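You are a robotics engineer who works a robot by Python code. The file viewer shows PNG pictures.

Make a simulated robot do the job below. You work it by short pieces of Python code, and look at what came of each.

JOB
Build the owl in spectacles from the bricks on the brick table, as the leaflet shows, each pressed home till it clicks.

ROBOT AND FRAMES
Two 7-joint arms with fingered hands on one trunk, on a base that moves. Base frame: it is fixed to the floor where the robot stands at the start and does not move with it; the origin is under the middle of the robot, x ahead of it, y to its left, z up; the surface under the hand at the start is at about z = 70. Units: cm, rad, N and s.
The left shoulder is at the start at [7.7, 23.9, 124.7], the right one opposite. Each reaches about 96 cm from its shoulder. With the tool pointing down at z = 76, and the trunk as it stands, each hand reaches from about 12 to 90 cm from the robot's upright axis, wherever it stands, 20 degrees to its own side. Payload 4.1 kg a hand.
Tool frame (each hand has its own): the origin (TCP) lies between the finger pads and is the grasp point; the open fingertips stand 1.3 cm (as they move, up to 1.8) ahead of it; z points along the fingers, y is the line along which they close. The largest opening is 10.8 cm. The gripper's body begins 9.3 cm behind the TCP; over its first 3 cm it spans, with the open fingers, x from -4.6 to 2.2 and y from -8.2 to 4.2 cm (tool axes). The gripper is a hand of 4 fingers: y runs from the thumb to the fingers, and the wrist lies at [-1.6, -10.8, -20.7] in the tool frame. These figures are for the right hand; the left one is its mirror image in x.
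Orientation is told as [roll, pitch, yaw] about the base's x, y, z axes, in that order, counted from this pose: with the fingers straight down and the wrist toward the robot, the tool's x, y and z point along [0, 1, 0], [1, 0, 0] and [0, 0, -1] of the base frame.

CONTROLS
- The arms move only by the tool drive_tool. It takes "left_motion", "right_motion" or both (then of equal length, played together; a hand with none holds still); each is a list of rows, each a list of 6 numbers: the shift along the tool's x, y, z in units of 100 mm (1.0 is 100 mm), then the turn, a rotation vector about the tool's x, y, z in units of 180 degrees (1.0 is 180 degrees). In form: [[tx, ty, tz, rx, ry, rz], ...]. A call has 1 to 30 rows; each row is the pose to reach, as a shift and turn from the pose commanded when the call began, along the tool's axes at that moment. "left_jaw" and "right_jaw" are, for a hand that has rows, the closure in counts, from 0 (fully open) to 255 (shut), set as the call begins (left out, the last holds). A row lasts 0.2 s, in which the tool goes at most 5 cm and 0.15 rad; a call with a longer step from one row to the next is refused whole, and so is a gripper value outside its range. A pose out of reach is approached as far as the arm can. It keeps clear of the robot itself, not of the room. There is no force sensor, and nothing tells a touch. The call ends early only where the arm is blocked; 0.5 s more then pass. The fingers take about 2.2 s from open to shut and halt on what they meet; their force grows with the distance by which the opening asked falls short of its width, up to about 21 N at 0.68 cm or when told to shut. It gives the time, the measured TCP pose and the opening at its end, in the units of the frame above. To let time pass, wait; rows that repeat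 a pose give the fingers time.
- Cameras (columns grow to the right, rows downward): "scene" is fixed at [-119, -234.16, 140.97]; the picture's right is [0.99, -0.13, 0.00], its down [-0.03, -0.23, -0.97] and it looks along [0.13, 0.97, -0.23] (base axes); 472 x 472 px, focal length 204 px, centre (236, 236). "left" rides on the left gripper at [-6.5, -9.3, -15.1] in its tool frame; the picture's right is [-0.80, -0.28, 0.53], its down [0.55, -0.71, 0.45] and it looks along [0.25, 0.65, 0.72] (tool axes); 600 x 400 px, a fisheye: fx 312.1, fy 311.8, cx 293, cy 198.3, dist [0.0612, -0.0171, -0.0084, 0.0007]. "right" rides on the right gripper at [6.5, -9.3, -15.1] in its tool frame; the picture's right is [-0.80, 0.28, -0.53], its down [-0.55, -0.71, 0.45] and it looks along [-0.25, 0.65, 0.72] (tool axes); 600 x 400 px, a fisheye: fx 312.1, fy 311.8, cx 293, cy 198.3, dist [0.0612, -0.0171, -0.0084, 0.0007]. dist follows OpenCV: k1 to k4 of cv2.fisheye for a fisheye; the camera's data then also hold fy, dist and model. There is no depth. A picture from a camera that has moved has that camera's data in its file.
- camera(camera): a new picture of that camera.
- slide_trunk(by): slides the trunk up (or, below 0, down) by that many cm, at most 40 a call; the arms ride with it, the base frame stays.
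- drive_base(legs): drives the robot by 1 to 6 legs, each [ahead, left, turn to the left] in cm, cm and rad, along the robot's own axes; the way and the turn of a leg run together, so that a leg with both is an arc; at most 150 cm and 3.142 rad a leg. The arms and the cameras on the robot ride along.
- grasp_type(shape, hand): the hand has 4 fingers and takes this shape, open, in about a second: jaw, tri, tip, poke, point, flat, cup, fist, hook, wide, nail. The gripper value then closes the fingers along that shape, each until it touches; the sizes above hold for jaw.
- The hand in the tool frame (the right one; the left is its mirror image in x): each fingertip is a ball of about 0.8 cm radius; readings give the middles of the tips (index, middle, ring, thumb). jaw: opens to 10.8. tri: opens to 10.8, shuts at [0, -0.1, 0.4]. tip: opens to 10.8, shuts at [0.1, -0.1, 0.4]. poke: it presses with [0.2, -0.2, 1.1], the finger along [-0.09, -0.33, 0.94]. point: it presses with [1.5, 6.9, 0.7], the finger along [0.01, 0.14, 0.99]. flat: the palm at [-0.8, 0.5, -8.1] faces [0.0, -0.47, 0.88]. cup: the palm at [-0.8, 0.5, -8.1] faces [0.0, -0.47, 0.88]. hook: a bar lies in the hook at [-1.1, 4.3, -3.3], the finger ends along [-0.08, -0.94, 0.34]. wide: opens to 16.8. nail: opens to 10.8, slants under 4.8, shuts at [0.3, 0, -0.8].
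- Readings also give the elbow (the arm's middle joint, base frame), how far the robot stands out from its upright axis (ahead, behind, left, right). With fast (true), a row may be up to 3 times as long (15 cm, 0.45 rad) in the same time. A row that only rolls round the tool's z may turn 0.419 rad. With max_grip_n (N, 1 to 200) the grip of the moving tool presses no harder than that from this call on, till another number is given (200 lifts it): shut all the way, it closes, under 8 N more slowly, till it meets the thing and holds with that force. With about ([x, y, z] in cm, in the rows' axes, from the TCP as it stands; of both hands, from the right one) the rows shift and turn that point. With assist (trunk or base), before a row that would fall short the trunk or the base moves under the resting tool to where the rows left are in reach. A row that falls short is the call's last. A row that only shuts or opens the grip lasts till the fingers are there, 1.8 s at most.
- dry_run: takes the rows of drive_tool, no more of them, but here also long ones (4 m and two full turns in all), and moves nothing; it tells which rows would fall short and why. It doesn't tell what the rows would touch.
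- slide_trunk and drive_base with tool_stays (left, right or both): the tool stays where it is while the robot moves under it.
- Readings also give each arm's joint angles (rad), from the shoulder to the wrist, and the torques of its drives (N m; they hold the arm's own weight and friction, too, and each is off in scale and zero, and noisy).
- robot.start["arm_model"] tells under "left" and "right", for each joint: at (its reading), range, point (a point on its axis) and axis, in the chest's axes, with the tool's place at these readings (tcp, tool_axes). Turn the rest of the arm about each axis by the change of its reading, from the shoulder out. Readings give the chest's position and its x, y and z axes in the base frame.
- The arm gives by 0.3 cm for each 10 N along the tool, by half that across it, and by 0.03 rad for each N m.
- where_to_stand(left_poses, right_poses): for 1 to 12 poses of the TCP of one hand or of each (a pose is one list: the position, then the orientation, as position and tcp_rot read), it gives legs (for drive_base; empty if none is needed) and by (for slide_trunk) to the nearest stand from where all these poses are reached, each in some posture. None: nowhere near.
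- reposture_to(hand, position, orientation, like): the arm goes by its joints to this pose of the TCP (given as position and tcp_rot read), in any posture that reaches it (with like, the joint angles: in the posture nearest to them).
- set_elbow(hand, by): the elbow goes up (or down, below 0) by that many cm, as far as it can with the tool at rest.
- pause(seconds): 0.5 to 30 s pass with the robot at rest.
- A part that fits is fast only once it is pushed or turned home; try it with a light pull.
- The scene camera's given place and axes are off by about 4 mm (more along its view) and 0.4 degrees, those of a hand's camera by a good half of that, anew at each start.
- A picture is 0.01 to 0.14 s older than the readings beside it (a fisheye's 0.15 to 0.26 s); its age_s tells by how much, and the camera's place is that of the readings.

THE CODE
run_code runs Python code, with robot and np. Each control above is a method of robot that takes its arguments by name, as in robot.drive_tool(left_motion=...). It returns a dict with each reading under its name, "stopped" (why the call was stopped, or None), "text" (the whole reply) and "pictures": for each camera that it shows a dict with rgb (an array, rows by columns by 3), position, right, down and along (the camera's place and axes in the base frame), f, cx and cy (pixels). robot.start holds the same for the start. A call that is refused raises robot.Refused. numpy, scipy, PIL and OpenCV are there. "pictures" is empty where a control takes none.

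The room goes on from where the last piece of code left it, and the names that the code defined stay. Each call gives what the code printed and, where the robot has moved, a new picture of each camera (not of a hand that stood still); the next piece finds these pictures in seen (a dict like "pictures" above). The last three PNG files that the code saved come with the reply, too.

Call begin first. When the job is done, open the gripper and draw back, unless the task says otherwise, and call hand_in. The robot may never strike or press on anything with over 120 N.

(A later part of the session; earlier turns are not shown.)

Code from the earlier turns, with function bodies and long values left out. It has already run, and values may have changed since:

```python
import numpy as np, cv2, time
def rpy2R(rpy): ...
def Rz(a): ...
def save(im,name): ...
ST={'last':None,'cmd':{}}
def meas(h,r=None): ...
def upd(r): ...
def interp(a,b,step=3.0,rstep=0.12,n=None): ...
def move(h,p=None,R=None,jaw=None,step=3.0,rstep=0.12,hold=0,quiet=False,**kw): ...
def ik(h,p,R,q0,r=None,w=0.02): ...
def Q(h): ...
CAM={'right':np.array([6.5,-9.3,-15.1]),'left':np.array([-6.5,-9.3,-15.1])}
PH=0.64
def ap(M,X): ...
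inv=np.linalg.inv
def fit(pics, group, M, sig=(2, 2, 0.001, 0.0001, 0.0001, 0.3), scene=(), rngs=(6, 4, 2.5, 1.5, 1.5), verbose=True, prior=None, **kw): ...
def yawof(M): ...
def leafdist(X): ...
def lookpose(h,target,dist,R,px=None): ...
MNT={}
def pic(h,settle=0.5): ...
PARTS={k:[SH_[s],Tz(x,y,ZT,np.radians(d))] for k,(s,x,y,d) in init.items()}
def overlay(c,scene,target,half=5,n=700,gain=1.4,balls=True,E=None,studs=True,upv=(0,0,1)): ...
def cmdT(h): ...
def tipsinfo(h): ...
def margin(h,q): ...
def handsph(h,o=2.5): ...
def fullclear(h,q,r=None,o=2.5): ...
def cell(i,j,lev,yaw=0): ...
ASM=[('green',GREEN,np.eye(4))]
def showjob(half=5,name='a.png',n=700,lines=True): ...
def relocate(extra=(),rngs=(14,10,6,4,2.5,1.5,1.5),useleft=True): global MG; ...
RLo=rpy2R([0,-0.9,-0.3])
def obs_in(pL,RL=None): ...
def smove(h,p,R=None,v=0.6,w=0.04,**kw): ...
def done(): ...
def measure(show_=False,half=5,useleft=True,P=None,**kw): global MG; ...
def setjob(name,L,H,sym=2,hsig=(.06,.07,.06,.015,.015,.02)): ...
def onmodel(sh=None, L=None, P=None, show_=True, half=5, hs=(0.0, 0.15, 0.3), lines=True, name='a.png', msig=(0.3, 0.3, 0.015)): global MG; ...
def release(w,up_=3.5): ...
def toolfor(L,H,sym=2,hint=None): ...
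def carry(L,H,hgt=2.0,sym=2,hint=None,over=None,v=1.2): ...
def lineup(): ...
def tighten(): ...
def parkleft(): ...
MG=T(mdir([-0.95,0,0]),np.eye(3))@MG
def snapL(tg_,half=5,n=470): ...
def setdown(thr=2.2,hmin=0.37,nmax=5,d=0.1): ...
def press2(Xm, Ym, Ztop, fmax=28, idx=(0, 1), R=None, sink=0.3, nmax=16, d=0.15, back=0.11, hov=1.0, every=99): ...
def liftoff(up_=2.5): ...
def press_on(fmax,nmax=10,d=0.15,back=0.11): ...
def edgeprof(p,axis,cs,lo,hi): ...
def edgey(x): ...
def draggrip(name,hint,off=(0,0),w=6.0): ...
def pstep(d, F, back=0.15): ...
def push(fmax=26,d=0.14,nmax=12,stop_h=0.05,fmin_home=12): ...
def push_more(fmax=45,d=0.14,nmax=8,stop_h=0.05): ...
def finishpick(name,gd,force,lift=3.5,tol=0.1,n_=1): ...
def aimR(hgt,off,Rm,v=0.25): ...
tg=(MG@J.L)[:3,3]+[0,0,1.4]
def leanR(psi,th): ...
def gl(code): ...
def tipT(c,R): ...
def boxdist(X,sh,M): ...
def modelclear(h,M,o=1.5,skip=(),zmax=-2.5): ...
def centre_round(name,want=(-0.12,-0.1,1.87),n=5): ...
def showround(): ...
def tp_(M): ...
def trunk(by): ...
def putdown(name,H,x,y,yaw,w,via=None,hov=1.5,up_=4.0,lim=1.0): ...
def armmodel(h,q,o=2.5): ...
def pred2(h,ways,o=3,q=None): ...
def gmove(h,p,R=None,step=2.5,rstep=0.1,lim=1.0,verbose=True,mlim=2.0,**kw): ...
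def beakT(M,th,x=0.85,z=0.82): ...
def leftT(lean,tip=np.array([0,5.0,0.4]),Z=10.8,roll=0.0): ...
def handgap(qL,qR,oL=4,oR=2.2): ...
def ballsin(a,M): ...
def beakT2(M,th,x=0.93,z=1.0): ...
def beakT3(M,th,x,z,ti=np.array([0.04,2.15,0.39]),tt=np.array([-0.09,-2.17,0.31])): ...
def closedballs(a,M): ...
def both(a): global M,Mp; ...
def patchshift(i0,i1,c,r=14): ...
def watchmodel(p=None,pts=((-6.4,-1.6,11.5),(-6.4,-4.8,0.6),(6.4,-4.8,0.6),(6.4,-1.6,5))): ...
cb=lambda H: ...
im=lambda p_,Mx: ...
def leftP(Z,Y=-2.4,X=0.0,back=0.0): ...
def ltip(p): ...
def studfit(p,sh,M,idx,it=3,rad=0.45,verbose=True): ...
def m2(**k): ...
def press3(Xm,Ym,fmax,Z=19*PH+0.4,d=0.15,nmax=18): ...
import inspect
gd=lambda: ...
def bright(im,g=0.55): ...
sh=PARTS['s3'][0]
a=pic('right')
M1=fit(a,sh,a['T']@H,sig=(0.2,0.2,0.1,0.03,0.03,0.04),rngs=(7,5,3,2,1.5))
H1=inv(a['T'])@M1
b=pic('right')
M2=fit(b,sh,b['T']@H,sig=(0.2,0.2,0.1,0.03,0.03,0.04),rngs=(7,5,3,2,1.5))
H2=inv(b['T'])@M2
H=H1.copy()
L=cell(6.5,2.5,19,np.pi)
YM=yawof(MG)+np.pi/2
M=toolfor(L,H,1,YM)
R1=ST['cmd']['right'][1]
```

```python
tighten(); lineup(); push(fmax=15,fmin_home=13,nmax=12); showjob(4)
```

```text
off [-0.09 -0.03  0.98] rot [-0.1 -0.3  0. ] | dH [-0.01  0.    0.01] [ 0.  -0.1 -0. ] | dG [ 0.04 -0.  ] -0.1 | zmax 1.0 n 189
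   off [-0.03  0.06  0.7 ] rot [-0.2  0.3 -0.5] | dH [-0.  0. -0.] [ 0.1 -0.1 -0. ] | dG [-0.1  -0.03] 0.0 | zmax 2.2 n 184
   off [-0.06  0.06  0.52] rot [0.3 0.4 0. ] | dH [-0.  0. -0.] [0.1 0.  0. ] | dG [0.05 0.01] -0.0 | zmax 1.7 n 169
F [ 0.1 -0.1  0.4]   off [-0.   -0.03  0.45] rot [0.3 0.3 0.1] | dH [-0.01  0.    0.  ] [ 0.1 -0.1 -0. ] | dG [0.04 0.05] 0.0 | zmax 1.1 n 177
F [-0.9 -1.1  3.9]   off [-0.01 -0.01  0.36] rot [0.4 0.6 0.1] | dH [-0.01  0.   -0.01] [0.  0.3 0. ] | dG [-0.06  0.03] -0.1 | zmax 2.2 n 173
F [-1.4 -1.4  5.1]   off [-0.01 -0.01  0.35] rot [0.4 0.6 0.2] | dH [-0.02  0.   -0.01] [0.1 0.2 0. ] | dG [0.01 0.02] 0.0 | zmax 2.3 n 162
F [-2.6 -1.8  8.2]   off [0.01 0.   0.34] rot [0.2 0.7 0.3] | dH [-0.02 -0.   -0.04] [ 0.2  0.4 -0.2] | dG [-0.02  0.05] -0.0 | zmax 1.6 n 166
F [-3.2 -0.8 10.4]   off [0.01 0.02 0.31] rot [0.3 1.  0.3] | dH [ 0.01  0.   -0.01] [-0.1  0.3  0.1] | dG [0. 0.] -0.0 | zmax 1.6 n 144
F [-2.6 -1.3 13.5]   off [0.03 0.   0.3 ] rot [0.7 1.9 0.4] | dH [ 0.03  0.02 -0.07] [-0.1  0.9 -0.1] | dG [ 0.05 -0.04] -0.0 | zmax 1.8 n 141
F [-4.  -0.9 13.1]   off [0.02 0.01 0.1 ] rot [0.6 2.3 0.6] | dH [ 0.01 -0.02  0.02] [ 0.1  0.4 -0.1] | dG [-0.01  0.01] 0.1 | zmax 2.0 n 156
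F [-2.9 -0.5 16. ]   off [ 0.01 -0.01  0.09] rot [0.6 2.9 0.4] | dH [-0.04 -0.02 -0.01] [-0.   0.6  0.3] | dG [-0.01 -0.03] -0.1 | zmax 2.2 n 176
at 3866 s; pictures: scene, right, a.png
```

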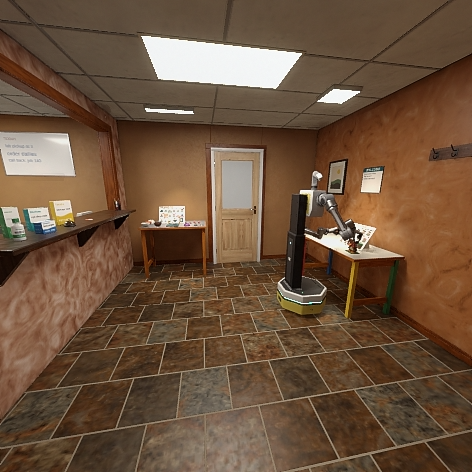

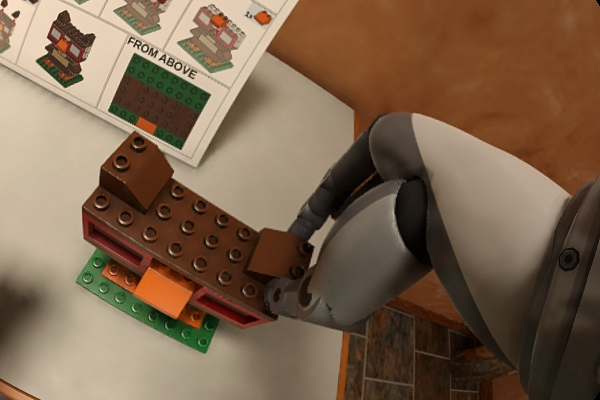

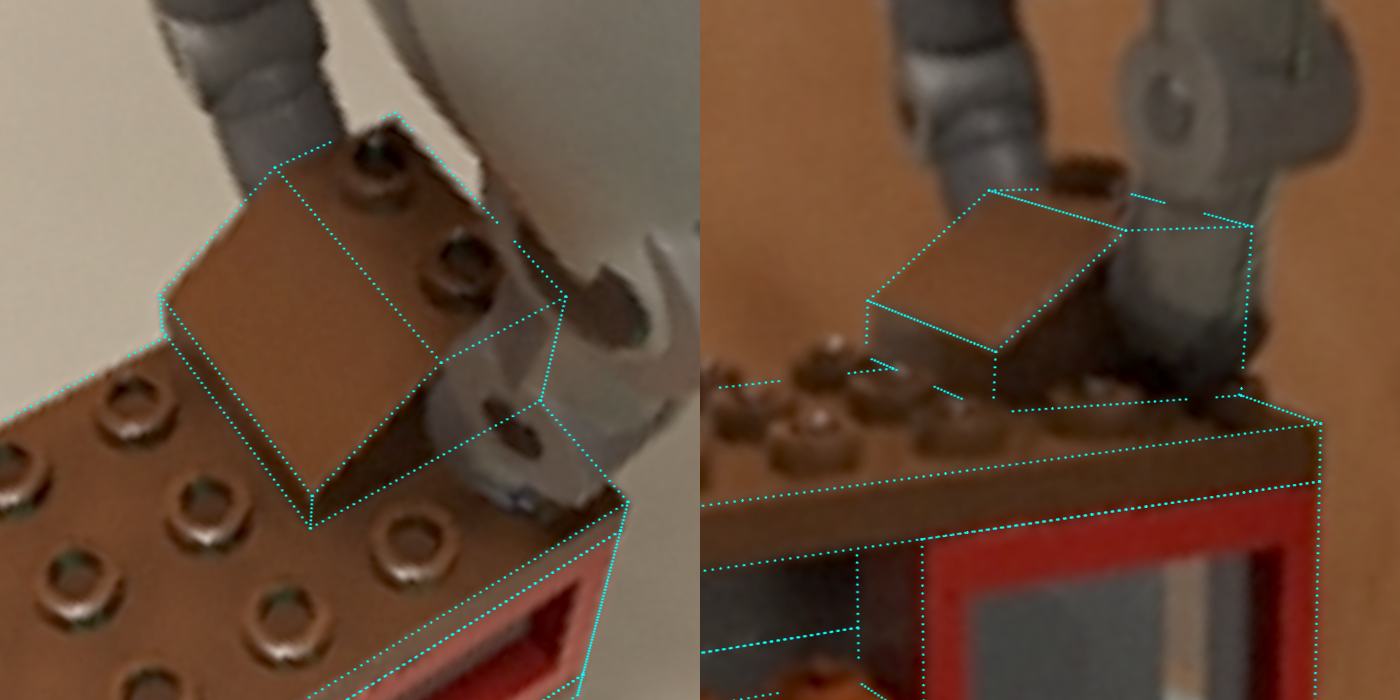

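```python
release(5.0,3.6)
r=onmodel(half=4,hs=(0,0.15,0.3),name='b.png')
press2(4.8-0.1,0.0,19*PH+1.92+0.1+0.4,fmax=22,idx=(0,),sink=0.3,nmax=18,d=0.13)
tipsinfo('right')
r=onmodel(half=4,hs=(0,0.15,0.3))
```

```text
unloaded [-0.3  0.4  3.3]
  seat off [ 0.  -0.   0.1] rot [0.8 2.1 0. ] | dH [ 0.  -0.  -0.2] [0.8 2.1 0. ] | dG [-0.02 -0.06] -0.3 | zmax 2.3 n 264
   corner heights [0.06 0.17 0.02 0.13] [2051, 2053, 2056]
tips [[4.69, 0.07, 15.56]]
85.69/-0(0,0) 85.50/-1(1,-0) 85.43/0(0,1) 85.38/4(-0,1) 85.39/8(-1,-0) 85.25/13(-2,0) 85.29/16(-2,0) 85.21/17(-3,0) 85.23/22(-4,1) 85.21/23(-5,0)
w 5.05 [[0.03, 3.14, 0.45], [-0.83, -0.37, -5.16], [-2.82, -0.66, -6.04], [-0.29, -3.29, 0.25]]
  seat off [ 0.   -0.    0.02] rot [0.3 0.8 0. ] | dH [ 0.   -0.    0.02] [0.3 0.8 0. ] | dG [0.02 0.08] -0.1 | zmax 2.2 n 183
   corner heights [ 0.    0.05 -0.01  0.03] [2201, 2201, 2200]
at 3888 s; pictures: scene, right, b.png, a.png
```

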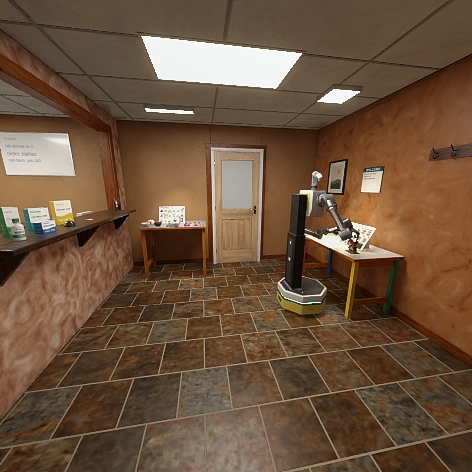

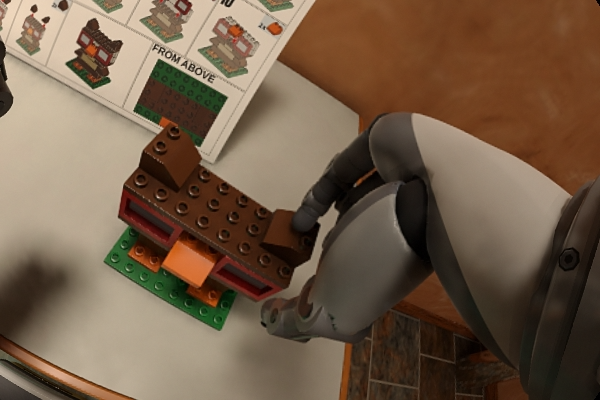

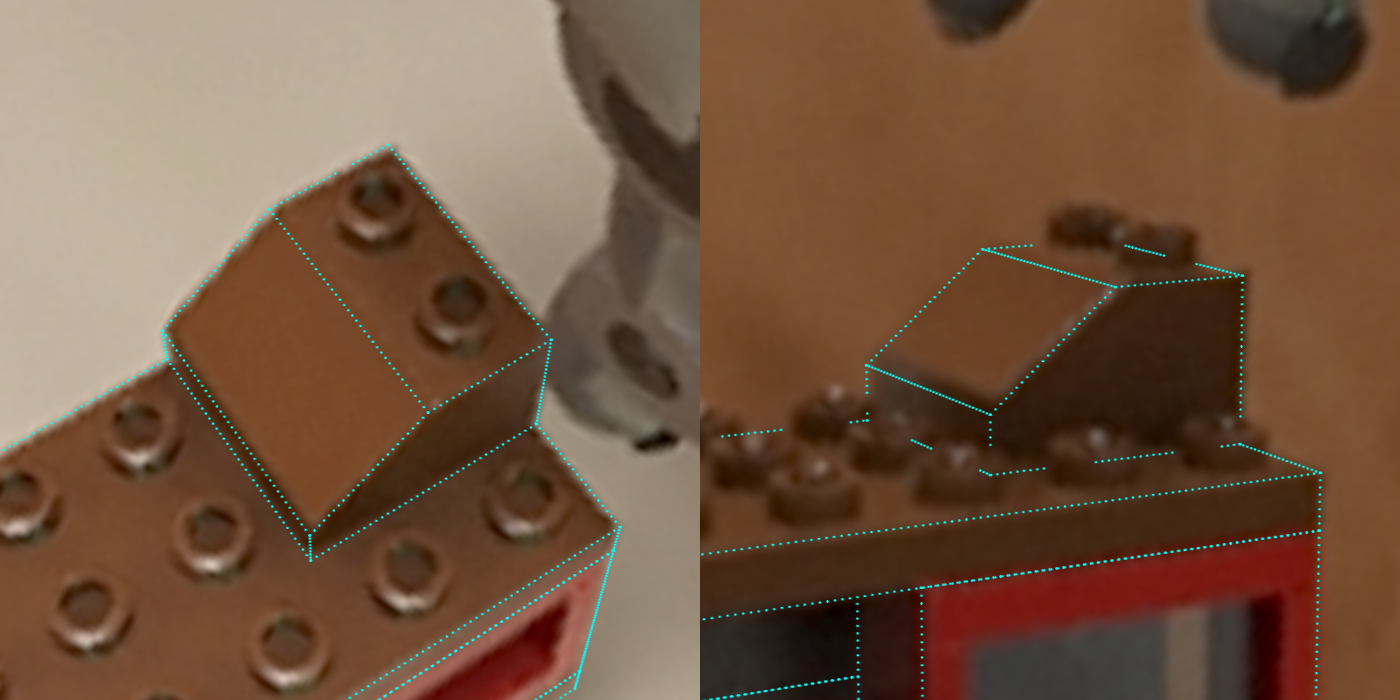

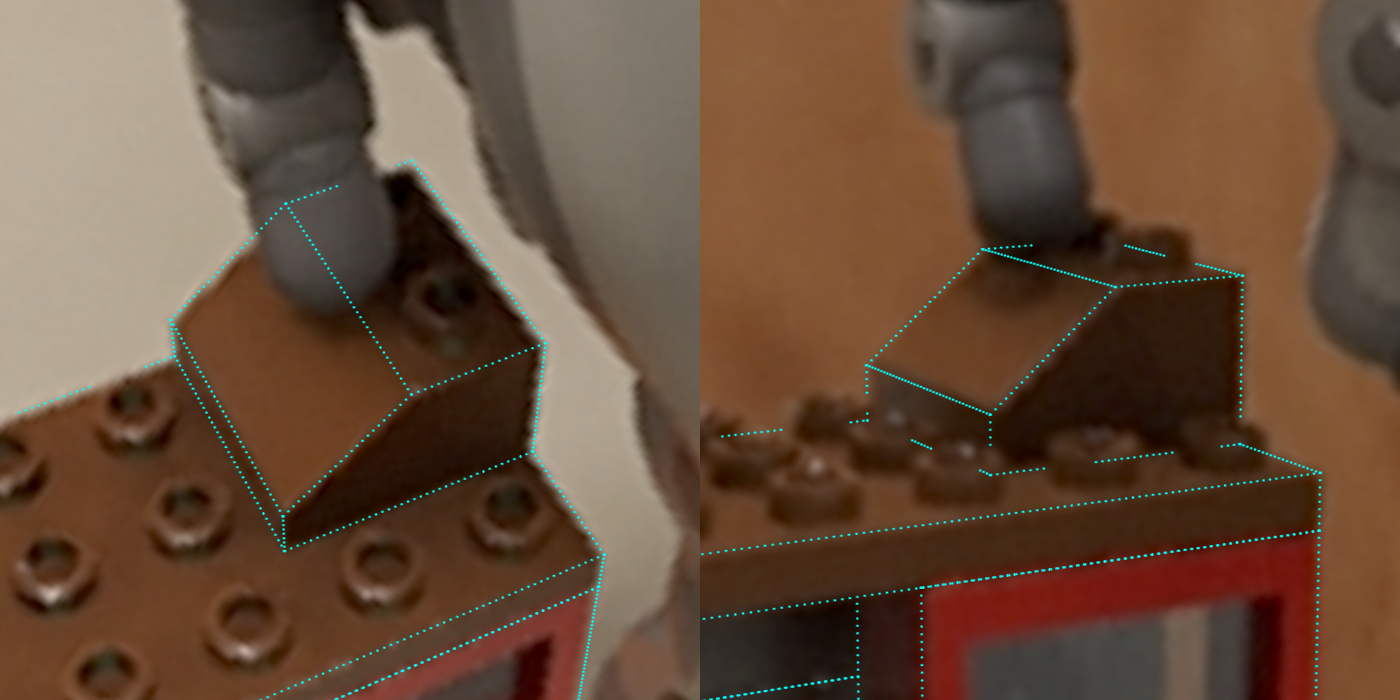

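```python
press_on(25,nmax=2,d=0.1)
liftoff(3)
r=onmodel(half=4,hs=(0,0.15,0.3),lines=True,name='b.png')
r=onmodel(half=4,hs=(0,0.15,0.3),lines=False)
```

```text
85.19/24(-5,-1)[3.23 0.42] 85.19/27(-6,-1)[3.23 0.42]
unloaded [0.6 0.6 2. ]
  seat off [ 0.   -0.    0.01] rot [0.5 0.7 0. ] | dH [ 0.   -0.    0.01] [0.5 0.7 0. ] | dG [-0.03 -0.01] 0.0 | zmax 1.2 n 256
   corner heights [ 0.01  0.05 -0.02  0.02] [2152, 2149, 2147]
  seat off [-0.   -0.01  0.04] rot [0.9 0.6 0. ] | dH [-0.   -0.01 -0.26] [0.9 0.6 0. ] | dG [-0.   -0.03] -0.0 | zmax 1.7 n 268
   corner heights [ 0.05  0.08 -0.    0.03] [2196, 2201, 2201]
at 3897 s; pictures: scene, right, b.png, a.png
```

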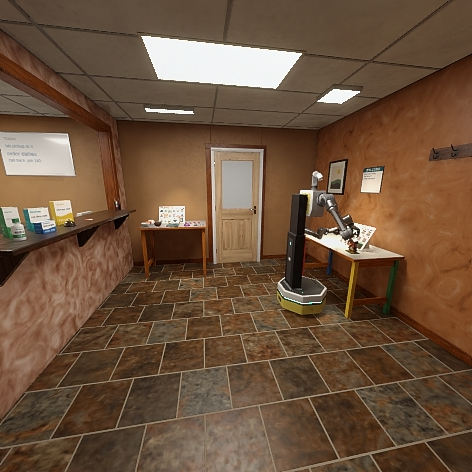

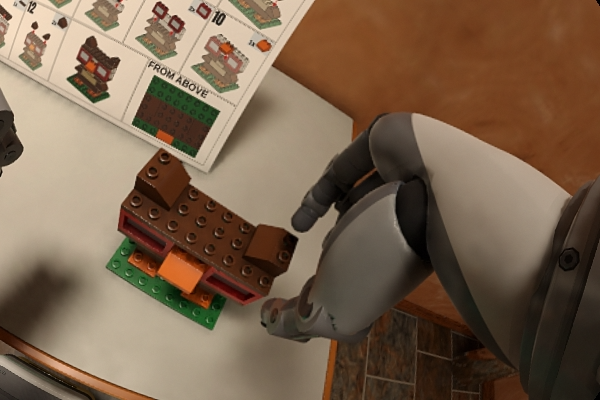

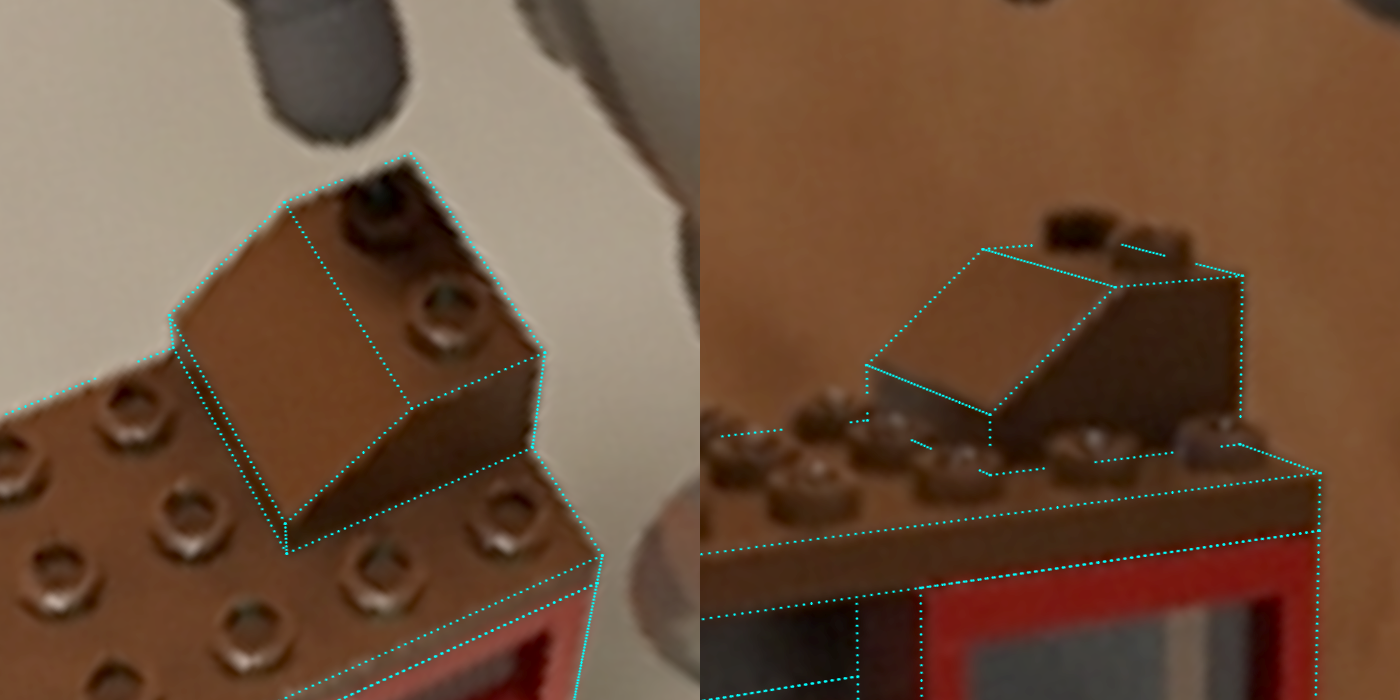

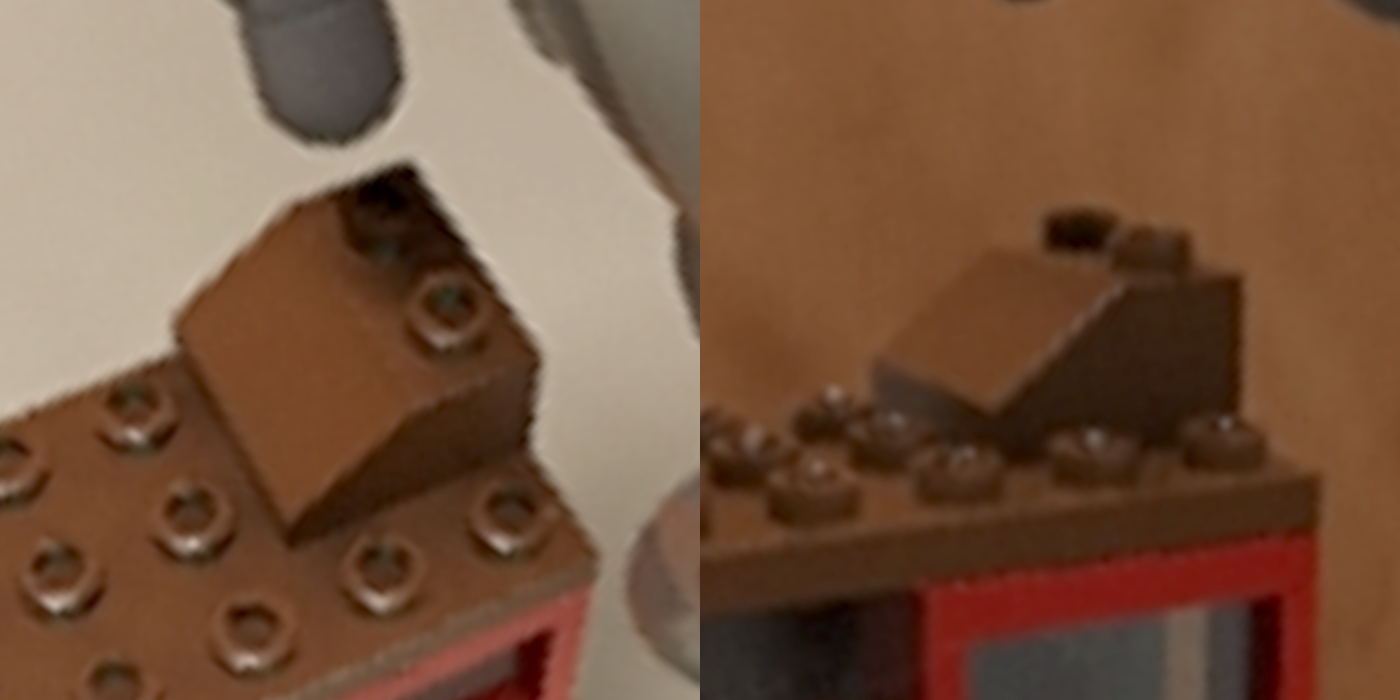

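```python
done()
import types
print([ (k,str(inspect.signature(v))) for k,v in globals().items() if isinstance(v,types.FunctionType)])
print(CAM.keys() if hasattr(CAM,'keys') else CAM, type(MNT))
```

```text
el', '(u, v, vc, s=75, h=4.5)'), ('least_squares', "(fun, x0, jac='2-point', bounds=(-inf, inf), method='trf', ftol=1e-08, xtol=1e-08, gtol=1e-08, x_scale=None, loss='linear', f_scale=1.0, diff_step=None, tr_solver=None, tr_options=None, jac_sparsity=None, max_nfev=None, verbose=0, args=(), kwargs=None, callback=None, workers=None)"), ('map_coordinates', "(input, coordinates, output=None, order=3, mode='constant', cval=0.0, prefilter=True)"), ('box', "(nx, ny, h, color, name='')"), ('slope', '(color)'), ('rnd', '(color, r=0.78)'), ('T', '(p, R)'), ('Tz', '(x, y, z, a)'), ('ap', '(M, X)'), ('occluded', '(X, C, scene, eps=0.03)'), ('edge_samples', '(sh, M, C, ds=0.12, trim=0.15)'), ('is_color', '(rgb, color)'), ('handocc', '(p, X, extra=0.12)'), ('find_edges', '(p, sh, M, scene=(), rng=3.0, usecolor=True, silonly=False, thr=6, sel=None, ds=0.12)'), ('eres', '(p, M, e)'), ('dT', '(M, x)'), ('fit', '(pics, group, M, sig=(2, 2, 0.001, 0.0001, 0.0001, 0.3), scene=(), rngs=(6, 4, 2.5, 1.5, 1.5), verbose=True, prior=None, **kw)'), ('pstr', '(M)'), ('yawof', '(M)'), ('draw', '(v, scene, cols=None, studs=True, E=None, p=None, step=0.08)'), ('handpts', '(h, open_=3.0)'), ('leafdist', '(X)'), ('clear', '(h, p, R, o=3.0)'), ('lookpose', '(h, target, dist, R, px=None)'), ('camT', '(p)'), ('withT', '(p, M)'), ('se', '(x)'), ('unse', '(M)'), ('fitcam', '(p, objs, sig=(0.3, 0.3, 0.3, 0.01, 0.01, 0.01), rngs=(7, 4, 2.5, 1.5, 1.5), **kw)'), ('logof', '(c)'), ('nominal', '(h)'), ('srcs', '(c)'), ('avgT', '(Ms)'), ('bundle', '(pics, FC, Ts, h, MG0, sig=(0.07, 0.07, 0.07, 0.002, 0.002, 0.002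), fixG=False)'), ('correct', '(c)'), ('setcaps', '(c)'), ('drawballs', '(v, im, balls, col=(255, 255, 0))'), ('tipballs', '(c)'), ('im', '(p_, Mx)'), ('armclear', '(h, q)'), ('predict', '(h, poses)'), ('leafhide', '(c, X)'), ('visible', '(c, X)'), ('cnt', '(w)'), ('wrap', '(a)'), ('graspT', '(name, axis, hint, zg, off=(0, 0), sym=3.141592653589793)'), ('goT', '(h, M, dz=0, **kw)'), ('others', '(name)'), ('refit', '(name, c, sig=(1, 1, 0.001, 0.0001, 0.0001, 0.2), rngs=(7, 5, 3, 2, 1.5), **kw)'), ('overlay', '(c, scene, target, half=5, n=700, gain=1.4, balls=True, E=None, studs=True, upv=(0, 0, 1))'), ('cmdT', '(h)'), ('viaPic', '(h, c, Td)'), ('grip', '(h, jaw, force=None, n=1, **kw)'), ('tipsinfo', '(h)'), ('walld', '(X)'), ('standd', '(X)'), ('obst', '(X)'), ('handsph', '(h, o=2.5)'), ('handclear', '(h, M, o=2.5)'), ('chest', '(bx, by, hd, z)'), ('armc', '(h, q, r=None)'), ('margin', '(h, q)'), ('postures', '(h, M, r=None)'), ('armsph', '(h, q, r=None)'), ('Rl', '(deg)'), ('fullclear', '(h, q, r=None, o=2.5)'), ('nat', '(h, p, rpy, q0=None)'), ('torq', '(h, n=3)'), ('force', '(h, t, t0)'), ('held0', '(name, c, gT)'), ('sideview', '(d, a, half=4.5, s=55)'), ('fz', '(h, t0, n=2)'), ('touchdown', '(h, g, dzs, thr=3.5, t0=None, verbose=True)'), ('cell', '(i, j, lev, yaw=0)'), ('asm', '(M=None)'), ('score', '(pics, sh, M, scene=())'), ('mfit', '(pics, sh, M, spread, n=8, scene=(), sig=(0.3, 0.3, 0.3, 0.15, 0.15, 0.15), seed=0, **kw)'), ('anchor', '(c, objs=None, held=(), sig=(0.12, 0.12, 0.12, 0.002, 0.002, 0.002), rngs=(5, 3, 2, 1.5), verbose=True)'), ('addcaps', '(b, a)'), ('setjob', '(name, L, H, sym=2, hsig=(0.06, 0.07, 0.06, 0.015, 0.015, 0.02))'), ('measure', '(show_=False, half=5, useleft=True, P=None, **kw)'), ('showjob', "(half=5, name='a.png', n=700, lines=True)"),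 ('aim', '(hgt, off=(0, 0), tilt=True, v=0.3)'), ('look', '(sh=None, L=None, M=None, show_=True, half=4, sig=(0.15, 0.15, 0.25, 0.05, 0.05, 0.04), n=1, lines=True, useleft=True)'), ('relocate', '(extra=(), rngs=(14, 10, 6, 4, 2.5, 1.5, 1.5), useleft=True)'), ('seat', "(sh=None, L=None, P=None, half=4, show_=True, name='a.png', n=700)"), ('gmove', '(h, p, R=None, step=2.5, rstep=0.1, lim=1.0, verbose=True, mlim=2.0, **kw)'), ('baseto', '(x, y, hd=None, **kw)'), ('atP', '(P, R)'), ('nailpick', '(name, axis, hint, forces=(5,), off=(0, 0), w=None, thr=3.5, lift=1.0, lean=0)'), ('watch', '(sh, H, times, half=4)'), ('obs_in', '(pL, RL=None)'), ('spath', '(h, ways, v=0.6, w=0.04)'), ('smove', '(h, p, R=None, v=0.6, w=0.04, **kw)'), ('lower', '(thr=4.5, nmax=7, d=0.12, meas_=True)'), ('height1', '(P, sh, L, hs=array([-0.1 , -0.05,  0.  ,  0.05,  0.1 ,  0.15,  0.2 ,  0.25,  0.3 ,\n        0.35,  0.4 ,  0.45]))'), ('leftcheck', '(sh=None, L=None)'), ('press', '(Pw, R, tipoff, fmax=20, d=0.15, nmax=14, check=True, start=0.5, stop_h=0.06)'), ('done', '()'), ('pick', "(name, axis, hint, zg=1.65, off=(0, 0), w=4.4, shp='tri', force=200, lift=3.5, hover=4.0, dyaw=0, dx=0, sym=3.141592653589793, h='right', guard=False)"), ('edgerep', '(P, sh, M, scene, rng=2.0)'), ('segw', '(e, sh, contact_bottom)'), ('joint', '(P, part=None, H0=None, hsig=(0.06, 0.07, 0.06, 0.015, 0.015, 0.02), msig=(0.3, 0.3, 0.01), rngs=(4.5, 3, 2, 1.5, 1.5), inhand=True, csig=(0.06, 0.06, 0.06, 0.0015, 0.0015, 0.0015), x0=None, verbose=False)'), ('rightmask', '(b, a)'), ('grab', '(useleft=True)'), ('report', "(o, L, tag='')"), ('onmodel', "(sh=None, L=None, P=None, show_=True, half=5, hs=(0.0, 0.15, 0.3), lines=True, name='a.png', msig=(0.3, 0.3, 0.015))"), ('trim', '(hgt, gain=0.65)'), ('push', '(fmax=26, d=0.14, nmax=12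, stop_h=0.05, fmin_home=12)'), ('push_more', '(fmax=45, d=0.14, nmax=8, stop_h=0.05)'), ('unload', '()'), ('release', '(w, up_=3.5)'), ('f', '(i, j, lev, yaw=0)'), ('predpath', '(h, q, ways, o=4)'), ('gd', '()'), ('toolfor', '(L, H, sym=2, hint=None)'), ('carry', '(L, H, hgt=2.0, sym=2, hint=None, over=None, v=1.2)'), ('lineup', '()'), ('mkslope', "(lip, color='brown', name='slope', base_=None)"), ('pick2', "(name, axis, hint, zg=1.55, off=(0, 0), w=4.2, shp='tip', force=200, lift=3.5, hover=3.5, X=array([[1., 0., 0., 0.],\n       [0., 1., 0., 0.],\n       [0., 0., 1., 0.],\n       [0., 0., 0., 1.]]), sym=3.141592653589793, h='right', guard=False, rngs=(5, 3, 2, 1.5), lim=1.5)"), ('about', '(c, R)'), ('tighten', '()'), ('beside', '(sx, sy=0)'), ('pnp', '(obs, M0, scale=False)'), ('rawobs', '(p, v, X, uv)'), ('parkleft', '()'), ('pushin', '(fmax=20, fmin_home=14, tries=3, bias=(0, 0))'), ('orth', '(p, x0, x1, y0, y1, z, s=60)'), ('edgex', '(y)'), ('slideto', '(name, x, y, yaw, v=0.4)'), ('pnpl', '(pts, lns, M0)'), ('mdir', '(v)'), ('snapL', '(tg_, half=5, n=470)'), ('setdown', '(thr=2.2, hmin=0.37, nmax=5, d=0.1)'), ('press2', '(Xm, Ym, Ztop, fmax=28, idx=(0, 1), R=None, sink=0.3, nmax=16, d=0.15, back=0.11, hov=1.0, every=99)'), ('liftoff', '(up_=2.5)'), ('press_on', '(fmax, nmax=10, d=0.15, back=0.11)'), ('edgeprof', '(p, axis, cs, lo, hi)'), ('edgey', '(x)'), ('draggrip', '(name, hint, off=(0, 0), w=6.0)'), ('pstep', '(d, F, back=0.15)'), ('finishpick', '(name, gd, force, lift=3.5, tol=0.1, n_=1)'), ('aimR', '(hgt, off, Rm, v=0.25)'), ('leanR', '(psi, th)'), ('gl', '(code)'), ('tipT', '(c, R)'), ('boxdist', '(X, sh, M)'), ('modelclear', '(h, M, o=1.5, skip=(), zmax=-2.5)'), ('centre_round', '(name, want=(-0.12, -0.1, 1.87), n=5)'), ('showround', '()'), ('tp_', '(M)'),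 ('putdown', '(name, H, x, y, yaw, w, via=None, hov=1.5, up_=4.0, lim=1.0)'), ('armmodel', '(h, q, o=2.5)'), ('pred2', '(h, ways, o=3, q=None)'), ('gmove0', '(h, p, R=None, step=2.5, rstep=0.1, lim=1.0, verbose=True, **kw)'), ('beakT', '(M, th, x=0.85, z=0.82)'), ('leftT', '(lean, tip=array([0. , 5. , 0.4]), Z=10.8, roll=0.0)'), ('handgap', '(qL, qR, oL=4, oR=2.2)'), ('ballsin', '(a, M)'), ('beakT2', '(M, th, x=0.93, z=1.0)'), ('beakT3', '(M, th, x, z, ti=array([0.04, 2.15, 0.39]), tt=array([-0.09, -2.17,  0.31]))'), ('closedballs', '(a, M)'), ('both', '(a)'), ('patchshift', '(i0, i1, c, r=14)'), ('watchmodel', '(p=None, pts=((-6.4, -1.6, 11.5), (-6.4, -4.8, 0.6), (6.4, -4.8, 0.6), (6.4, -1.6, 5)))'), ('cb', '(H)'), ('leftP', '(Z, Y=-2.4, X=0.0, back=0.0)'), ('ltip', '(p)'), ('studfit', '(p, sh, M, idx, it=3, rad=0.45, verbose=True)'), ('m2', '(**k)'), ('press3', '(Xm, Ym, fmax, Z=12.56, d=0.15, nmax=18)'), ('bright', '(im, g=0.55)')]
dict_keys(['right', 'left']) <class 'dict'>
at 3897 s; pictures: none, as the robot has not moved
```

```python
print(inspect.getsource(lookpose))
move('left',[35,-12,86],RLo,quiet=True,step=2); parkleft()
smove('right',ST['cmd']['right'][0]+[0,0,2.5],v=1.0)
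tg=ap(MG,np.array([0,0,9.5]))
rng_=np.random.default_rng(0); cands=[]
Ccam=np.array([6.5,-9.3,-15.1]); cr=np.array([-0.80,0.28,-0.53]); cd=np.array([-0.55,-0.71,0.45]); ca=np.array([-0.25,0.65,0.72])
for it in range(2500):
    yaw=rng_.uniform(-0.3,2.4); R=Rz(yaw)@rpy2R([rng_.uniform(-0.7,0.7),rng_.uniform(-1.0,0.1),0])
    u,v=rng_.uniform(110,210),rng_.uniform(130,290); th=np.hypot(u-293,v-198)/312; ph=np.arctan2(v-198,u-293)
    dt=np.sin(th)*(np.cos(ph)*cr+np.sin(ph)*cd)+np.cos(th)*ca; dw=R@dt; dist=rng_.uniform(18,24)
    C=tg-dist*dw; p=C-R@Ccam; dm=MG[:3,:3].T@(-dw); az=np.degrees(np.arctan2(dm[1],dm[0])); el=np.degrees(np.arcsin(dm[2]))
    if el>32 or el<3 or p[1]<-62: continue
    Cs,rs=handsph('right',3); X=Cs@R.T+p
    if (X[:,2]-rs).min()<74 or min((boxdist(X,s,MG@L_)-rs).min() for n,s,L_ in ASM)<4 or (leafdist(X)-rs).min()<4: continue
    cands.append((az,el,dist,p,R,yaw))
print(len(cands)); 
good=[]
for az,el,dist,p,R,yaw in cands:
    if not(-40<az<110): continue
    q=Q('right'); em=0
    for pp,RR in interp(ST['cmd']['right'],(p,R),6,0.25): q,e=ik('right',pp,RR,q)
    c=list(fullclear('right',q))+[armmodel('right',q)]
    if e<0.05 and min(c[:3])>4 and c[3]>75 and c[4]>4 and np.min(margin('right',q))>0.08: good.append((az,el,dist,p,R,q,c))
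good.sort(key=lambda g:g[0])
for i,g_ in enumerate(good): print(i,np.round(g_[:3]),g_[3].round(1),g_[5].round(2),np.round(g_[6],1))
```

```text
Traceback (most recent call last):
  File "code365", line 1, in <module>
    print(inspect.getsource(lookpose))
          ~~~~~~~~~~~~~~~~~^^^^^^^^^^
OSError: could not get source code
at 3897 s; pictures: none, as the robot has not moved
```

```python
move('left',[35,-12,86],RLo,quiet=True,step=2); parkleft()
smove('right',ST['cmd']['right'][0]+[0,0,2.5],v=1.0)
tg=ap(MG,np.array([0,0,9.5]))
rng_=np.random.default_rng(0); cands=[]
Ccam=np.array([6.5,-9.3,-15.1]); cr=np.array([-0.80,0.28,-0.53]); cd=np.array([-0.55,-0.71,0.45]); ca=np.array([-0.25,0.65,0.72])
for it in range(2500):
    yaw=rng_.uniform(-0.3,2.4); R=Rz(yaw)@rpy2R([rng_.uniform(-0.7,0.7),rng_.uniform(-1.0,0.1),0])
    u,v=rng_.uniform(110,210),rng_.uniform(130,290); th=np.hypot(u-293,v-198)/312; ph=np.arctan2(v-198,u-293)
    dt=np.sin(th)*(np.cos(ph)*cr+np.sin(ph)*cd)+np.cos(th)*ca; dw=R@dt; dist=rng_.uniform(18,24)
    C=tg-dist*dw; p=C-R@Ccam; dm=MG[:3,:3].T@(-dw); az=np.degrees(np.arctan2(dm[1],dm[0])); el=np.degrees(np.arcsin(dm[2]))
    if el>32 or el<3 or p[1]<-62: continue
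    Cs,rs=handsph('right',3); X=Cs@R.T+p
    if (X[:,2]-rs).min()<74 or min((boxdist(X,s,MG@L_)-rs).min() for n,s,L_ in ASM)<4 or (leafdist(X)-rs).min()<4: continue
    cands.append((az,el,dist,p,R,yaw))
print(len(cands)); 
good=[]
for az,el,dist,p,R,yaw in cands:
    if not(-40<az<110): continue
    q=Q('right'); em=0
    for pp,RR in interp(ST['cmd']['right'],(p,R),6,0.25): q,e=ik('right',pp,RR,q)
    c=list(fullclear('right',q))+[armmodel('right',q)]
    if e<0.05 and min(c[:3])>4 and c[3]>75 and c[4]>4 and np.min(margin('right',q))>0.08: good.append((az,el,dist,p,R,q,c))
good.sort(key=lambda g:g[0])
for i,g_ in enumerate(good[:150]): print(i,np.round(g_[:3]),g_[3].round(1),g_[5].round(2),np.round(g_[6],1))
```

```text
8  0.64 -1.51  0.72  0.17  1.38  0.74] [ 7.4 16.3 34.  75.2  4.7]
77 [ 8. 17. 21.] [ 49.1 -38.1  79.5] [ 0.75  0.77 -1.65  0.92  0.31  1.14  0.89] [ 6.6 16.2 32.  78.4  5.8]
78 [ 8. 23. 20.] [ 49.6 -36.5  83.8] [ 0.69  0.93 -1.38  1.27 -0.06  0.85  0.44] [ 8.4 15.3 35.5 85.1  5.8]
79 [ 8. 24. 20.] [ 49.1 -37.   81.2] [ 0.84  0.9  -1.67  1.21  0.18  0.87  0.6 ] [ 7.6 15.5 33.8 84.3  5.8]
80 [ 8. 30. 23.] [ 47.8 -41.6  78.1] [ 0.38  0.67 -0.41  1.27  1.9  -1.08 -0.74] [ 7.8 19.1 31.8 84.4  4.3]
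81 [ 8. 13. 19.] [ 49.3 -35.4  82.2] [ 0.65  0.64 -1.42  0.75  0.24  1.37  0.9 ] [ 7.5 14.4 32.1 75.2  5.6]
82 [ 9. 17. 23.] [ 47.9 -38.2  85.7] [ 0.63  0.84 -1.28  1.04 -0.06  1.25  0.52] [10.7 17.8 34.7 82.1  5.9]
83 [ 9. 23. 19.] [ 48.7 -36.9  78.4] [ 0.48  0.67 -0.55  1.25  2.05 -1.11 -1.45] [ 6.1 15.5 32.9 84.9  5.6]
84 [ 9. 24. 20.] [ 49.4 -36.2  81.4] [ 0.42  0.52 -0.26  1.09  2.12 -1.27 -1.24] [ 6.4 14.2 31.1 81.1  5.4]
85 [ 9. 25. 23.] [ 47.  -39.3  81.2] [ 0.99  0.9  -1.95  1.16  0.27  1.02  0.67] [ 9.9 18.1 33.1 85.6  4.1]
86 [ 9. 27. 24.] [ 48.1 -41.   80.1] [ 0.44  0.65 -0.39  1.16  2.05 -1.22 -1.01] [ 8.2 18.  31.6 84.3  4.7]
87 [11. 14. 23.] [ 48.4 -38.8  80.1] [ 0.76  0.65 -1.73  0.64  0.36  1.45  0.97] [ 8.  17.2 32.1 76.4  5.3]
88 [11. 31. 24.] [ 43.2 -35.5  90.1] [ 0.77  0.98 -1.41  1.31 -0.23  1.21  0.36] [14.2 20.2 34.5 89.4  4.3]
89 [11. 24. 21.] [ 49.4 -36.8  81.7] [ 0.8   0.78 -1.71  0.96  0.39  1.15  0.99] [ 6.8 14.5 31.1 79.6  5.7]
90 [11.  8. 24.] [ 50.5 -40.6  83.8] [ 0.6   0.7  -1.19  0.74 -0.03  1.44  0.52] [10.  17.8 34.1 77.8  7. ]
91 [11. 30. 21.] [ 47.7 -38.8  77.8] [ 0.52  0.7  -0.63  1.26  1.97 -1.12 -1.13] [ 6.5 16.7 32.3 86.5  4.7]
92 [12. 18. 20.] [ 50.8 -36.6  82.6] [ 0.68  0.85 -1.37  1.12 -0.03  0.97  0.47] [ 7.2 14.6 34.  82.8  6.2]
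93 [12. 26. 21.] [ 48.2 -38.8  77. ] [ 0.58  0.74 -0.76  1.29  1.98 -1.08 -1.39] [ 6.4 16.5 32.8 87.6  5. ]
94 [12.  4. 18.] [ 51.8 -36.3  83.1] [ 0.53  0.62 -1.03  0.79 -0.1   1.31  0.47] [ 5.8 13.8 33.4 76.1  6.7]
95 [12. 29. 23.] [ 50.8 -42.1  79.2] [ 0.53  0.78 -0.65  1.32  1.96 -1.   -1.2 ] [ 7.  17.2 30.4 89.2  8.6]
96 [13. 11. 21.] [ 50.4 -37.7  78.7] [ 0.75  0.74 -1.58  0.86  0.14  1.16  0.61] [ 5.8 16.  32.6 79.1  6.2]
97 [13. 31. 22.] [ 49.2 -36.4  84.6] [ 0.88  0.84 -1.77  1.08  0.37  1.12  0.94] [ 8.6 14.4 31.3 83.3  5.8]
98 [13. 17. 19.] [ 50.4 -36.   79.7] [ 0.76  0.69 -1.66  0.81  0.36  1.21  0.94] [ 5.1 13.9 30.5 77.4  6.7]
99 [13. 18. 22.] [ 50.7 -37.3  84.9] [ 0.67  0.8  -1.33  0.99  0.03  1.2   0.59] [ 8.2 14.9 33.1 81.6  8. ]
100 [13. 13. 23.] [ 49.1 -38.7  84.9] [ 0.69  0.72 -1.37  0.76  0.04  1.48  0.61] [ 9.8 17.3 32.2 79.3  6.9]
101 [13. 27. 19.] [ 49.2 -36.5  77.5] [ 0.56  0.7  -0.71  1.27  2.03 -1.04 -1.4 ] [ 5.1 14.6 32.2 86.4  5.5]
102 [13. 30. 21.] [ 49.1 -37.8  79.6] [ 0.53  0.69 -0.59  1.25  2.02 -1.13 -1.26] [ 6.2 15.  31.6 87.1  6.1]
103 [14. 12. 20.] [ 50.6 -35.9  81.8] [ 0.7   0.62 -1.48  0.67  0.22  1.4   0.8 ] [ 6.4 14.  31.3 76.3  7.4]
104 [14. 25. 22.] [ 50.3 -37.2  83.2] [ 0.81  0.76 -1.71  0.9   0.41  1.23  1.04] [ 6.9 14.3 30.1 79.8  6.6]
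105 [15. 22. 21.] [ 51.7 -36.8  85.3] [ 0.69  0.87 -1.32  1.13 -0.06  1.01  0.46] [ 7.5 13.8 33.4 84.6  8.2]
106 [15. 23. 24.] [ 50.4 -41.7  77.9] [ 0.52  0.59 -0.37  0.95  2.   -1.28 -1.07] [ 6.6 18.  29.2 82.5  6.4]
107 [15. 12. 22.] [ 48.7 -36.6  83.8] [ 0.71  0.7  -1.41  0.77 -0.01  1.46  0.52] [ 8.2 16.5 31.5 79.4  5.4]
108 [16. 15. 18.] [ 48.8 -33.8  79.9] [ 0.81  0.62 -1.73  0.71  0.29  1.37  0.8 ] [ 6.1 13.8 30.9 77.3  5.9]
109 [16. 22. 21.] [ 47.9 -35.4  84.8] [ 0.82  0.79 -1.6   0.96  0.08  1.31  0.59] [ 8.8 16.1 30.9 82.9  5.2]
110 [16. 11. 23.] [ 48.6 -38.3  84.3] [ 0.73  0.65 -1.45  0.61  0.04  1.62  0.55] [ 9.4 17.6 30.6 78.8  5.9]
111 [16. 22. 23.] [ 47.4 -40.   77.1] [ 0.6   0.58 -0.52  0.9   2.03 -1.41 -1.23] [ 7.  18.  30.3 82.8  4.2]
112 [17. 15. 23.] [ 49.1 -38.3  79.3] [ 0.85  0.59 -1.94  0.55  0.41  1.49  0.91] [ 7.  16.3 29.9 78.1  6.1]
113 [17. 16. 23.] [ 47.3 -37.4  81.7] [ 0.86  0.67 -1.79  0.7   0.18  1.5   0.66] [ 9.3 17.5 29.5 80.4  4.3]
114 [17. 21. 19.] [ 48.8 -34.1  79.5] [ 0.93  0.72 -1.89  0.94  0.3   1.15  0.7 ] [ 6.2 13.6 30.6 81.4  5.3]
115 [17. 30. 19.] [ 49.3 -34.5  80.6] [ 0.54  0.59 -0.5   1.15  2.06 -1.24 -1.31] [ 5.5 12.7 31.1 85.3  6. ]
116 [17. 17. 20.] [ 50.7 -35.2  81.4] [ 0.79  0.67 -1.64  0.76  0.25  1.32  0.77] [ 6.1 13.5 30.8 78.8  7.8]
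117 [18. 12. 21.] [ 49.2 -36.4  79.2] [ 0.84  0.72 -1.71  0.82  0.09  1.26  0.5 ] [ 6.8 16.2 30.6 80.7  4.6]
118 [18. 23. 21.] [ 49.  -37.5  77.5] [ 0.61  0.62 -0.62  1.06  2.03 -1.28 -1.46] [ 5.7 15.3 30.3 85.2  5.4]
119 [18. 14. 20.] [ 47.9 -34.9  87.3] [ 0.68  0.67 -1.25  0.79 -0.1   1.57  0.46] [ 8.9 16.8 31.  79.9  6.3]
120 [18. 21. 24.] [ 52.  -40.4  79.8] [ 0.96  0.79 -1.94  0.92  0.35  1.1   0.71] [ 5.9 16.  29.8 84.   9.2]
121 [18. 15. 19.] [ 47.4 -33.8  87.2] [ 0.69  0.66 -1.28  0.8  -0.09  1.56  0.48] [ 8.9 16.5 30.9 79.8  5.8]
122 [18. 17. 21.] [ 49.9 -36.   81.5] [ 0.83  0.74 -1.65  0.87  0.1   1.26  0.55] [ 6.7 15.2 30.4 81.7  6.2]
123 [20. 28. 21.] [ 49.6 -35.4  81.7] [ 0.98  0.72 -1.99  0.91  0.45  1.22  0.94] [ 6.1 12.9 29.6 82.3  6.3]
124 [20.  9. 21.] [ 49.3 -35.8  83. ] [ 0.74  0.63 -1.44  0.65 -0.02  1.54  0.45] [ 6.8 15.9 30.1 79.   5.3]
125 [20. 30. 20.] [ 49.9 -34.2  82.2] [ 0.99  0.77 -1.93  1.03  0.34  1.1   0.75] [ 6.4 12.5 29.7 84.3  7. ]
126 [20. 30. 22.] [ 46.8 -33.9  89.4] [ 0.87  0.81 -1.58  1.03  0.02  1.39  0.58] [10.8 17.1 29.5 86.   6.2]
127 [20. 26. 20.] [ 49.8 -33.9  82.4] [ 0.91  0.7  -1.84  0.87  0.35  1.26  0.86] [ 6.  12.3 29.5 81.3  6.8]
128 [21. 12. 18.] [ 46.7 -32.6  86.8] [ 0.72  0.58 -1.32  0.67 -0.08  1.69  0.46] [ 9.1 16.2 29.9 78.3  4.9]
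129 [21.  5. 21.] [ 51.5 -36.4  82.4] [ 0.72  0.54 -1.37  0.47 -0.    1.6   0.41] [ 5.6 14.7 30.1 77.2  6.7]
130 [21. 20. 22.] [ 49.1 -35.3  84. ] [ 0.87  0.65 -1.75  0.7   0.22  1.51  0.73] [ 7.8 14.9 28.3 81.   6.3]
131 [21. 19. 22.] [ 49.5 -35.8  85.7] [ 0.76  0.8  -1.39  0.98 -0.16  1.29  0.33] [ 7.6 15.8 30.8 84.5  6. ]
132 [21. 13. 19.] [ 49.2 -33.7  84.2] [ 0.77  0.58 -1.5   0.6   0.08  1.6   0.59] [ 6.5 14.4 29.2 78.3  6. ]
133 [22.  6. 21.] [ 48.8 -35.2  82.5] [ 0.87  0.43 -2.29  0.33  0.78  1.86  0.42] [ 6.6 16.  28.5 77.1  5.3]
134 [22. 17. 21.] [ 48.2 -34.9  85.3] [ 0.81  0.66 -1.55  0.71  0.03  1.57  0.54] [ 8.1 16.1 28.6 81.1  5.3]
135 [22. 13. 23.] [ 51.8 -37.5  83.6] [ 0.77  0.71 -1.45  0.74 -0.02  1.4   0.43] [ 7.1 14.9 29.6 81.6  7.4]
136 [23. 15. 22.] [ 47.9 -35.4  84.1] [ 0.85  0.54 -1.75  0.46  0.2   1.75  0.64] [ 8.2 16.3 27.5 79.4  5. ]
137 [23. 24. 20.] [ 50.6 -33.9  82. ] [ 0.93  0.74 -1.8   0.93  0.21  1.17  0.61] [ 5.4 12.8 29.1 83.3  6.6]
138 [23. 28. 24.] [ 49.1 -38.9  80.2] [ 0.67  0.58 -0.54  0.92  2.02 -1.47 -1.31] [ 6.9 15.4 27.7 86.5  6.5]
139 [23. 21. 18.] [ 49.7 -32.3  82.7] [ 0.86  0.68 -1.68  0.86  0.14  1.29  0.61] [ 5.5 12.8 29.2 81.5  5.7]
140 [23. 29. 22.] [ 51.8 -38.3  79.9] [ 0.63  0.62 -0.56  1.05  2.01 -1.26 -1.33] [ 4.4 13.6 28.7 87.4  8.8]
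141 [23. 21. 23.] [ 48.9 -35.9  88.2] [ 0.78  0.77 -1.38  0.89 -0.13  1.47  0.39] [ 8.9 16.7 29.3 84.5  7.2]
142 [23.  4. 20.] [ 49.5 -34.6  82.4] [ 0.81  0.44 -1.83  0.3   0.37  1.8   0.39] [ 5.5 15.3 28.8 76.7  5.6]
143 [23. 13. 23.] [ 50.1 -37.2  84.3] [ 0.85  0.49 -1.87  0.32  0.38  1.81  0.57] [ 7.8 15.8 27.4 79.4  7.3]
144 [23. 24. 20.] [ 47.8 -34.5  80.2] [ 0.66  0.56 -0.59  0.99  2.09 -1.48 -1.65] [ 6.9 13.5 28.3 85.7  4.2]
145 [24. 25. 18.] [ 51.2 -31.8  84.6] [ 0.79  0.8  -1.45  1.1  -0.07  1.03  0.39] [ 4.5 11.9 31.3 84.7  6.1]
146 [24. 28. 20.] [ 50.  -33.9  82.5] [ 0.96  0.64 -1.99  0.77  0.46  1.36  0.98] [ 5.  11.7 28.1 81.2  6.7]
147 [24. 28. 23.] [ 48.9 -41.4  75.9] [ 0.64  0.55 -0.52  0.86  1.84 -1.39 -0.93] [ 5.6 18.1 28.6 84.3  5. ]
148 [24. 31. 21.] [ 46.8 -32.8  87.8] [ 0.96  0.75 -1.76  0.95  0.11  1.44  0.61] [10.  15.8 27.7 85.6  5.6]
149 [25. 24. 22.] [ 48.  -36.6  78.7] [ 0.71  0.53 -0.61  0.85  2.04 -1.53 -1.56] [ 5.8 14.3 26.8 85.1  5.1]
at 3905 s; pictures: scene, right, left
```

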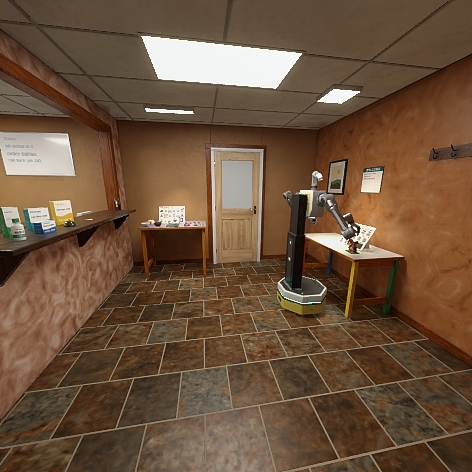

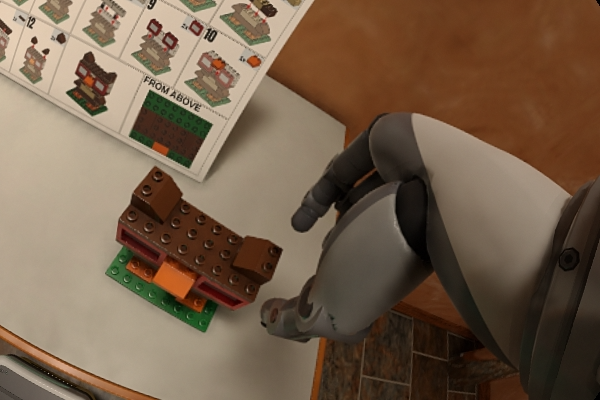

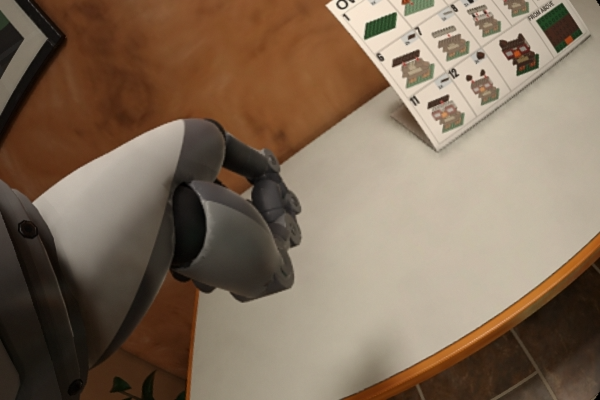

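```python
sel=[g_ for g_ in good if g_[5][5]<-0.5 and g_[0]>20 and g_[6][4]>5 and g_[6][0]>4.3]
for i,g_ in enumerate(sel): print(i,np.round(g_[:3]),g_[3].round(1),g_[5].round(2),np.round(g_[6],1))
V=sel[-1]
q=pred2('right',[([44,-48,92],0.2),([51,-47,89],1.0),(V[3]+[1,-5,5],V[4]),(V[3],V[4])])
```

```text
0 [23. 28. 24.] [ 49.1 -38.9  80.2] [ 0.67  0.58 -0.54  0.92  2.02 -1.47 -1.31] [ 6.9 15.4 27.7 86.5  6.5]
1 [23. 29. 22.] [ 51.8 -38.3  79.9] [ 0.63  0.62 -0.56  1.05  2.01 -1.26 -1.33] [ 4.4 13.6 28.7 87.4  8.8]
2 [25. 24. 22.] [ 48.  -36.6  78.7] [ 0.71  0.53 -0.61  0.85  2.04 -1.53 -1.56] [ 5.8 14.3 26.8 85.1  5.1]
3 [27. 22. 22.] [ 47.7 -36.   80.1] [ 0.84  0.35 -0.27  0.39  1.81 -1.82 -1.62] [ 5.5 13.9 24.1 82.8  5. ]
4 [37. 31. 23.] [ 50.  -32.4  86.3] [ 0.79  0.48 -0.51  0.79  2.15 -1.7  -1.72] [ 6.8 11.7 23.5 88.8  7.1]
[ 44 -48  92] [ 0.26  1.02 -0.63  2.24  0.49 -1.19  0.84] 0.0 leaf,stand,wall,minz,model [18.8 24.3 36.9 93.2  5.4]
[ 51 -47  89] [ 0.58  1.06 -0.79  1.84  1.33 -0.88 -0.3 ] 0.0 leaf,stand,wall,minz,model [ 12.1  19.6  30.3 100.9   9.8]
[ 51.  -37.4  91.3] [ 0.8   0.58 -0.47  0.86  2.19 -1.77 -1.64] 0.0 leaf,stand,wall,minz,model [10.4 15.8 22.9 93.8 10.2]
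[ 50.  -32.4  86.3] [ 0.79  0.48 -0.5   0.8   2.13 -1.71 -1.72] 0.0 leaf,stand,wall,minz,model [ 6.6 11.7 23.1 88.8  7.1]
at 3905 s; pictures: none, as the robot has not moved
```

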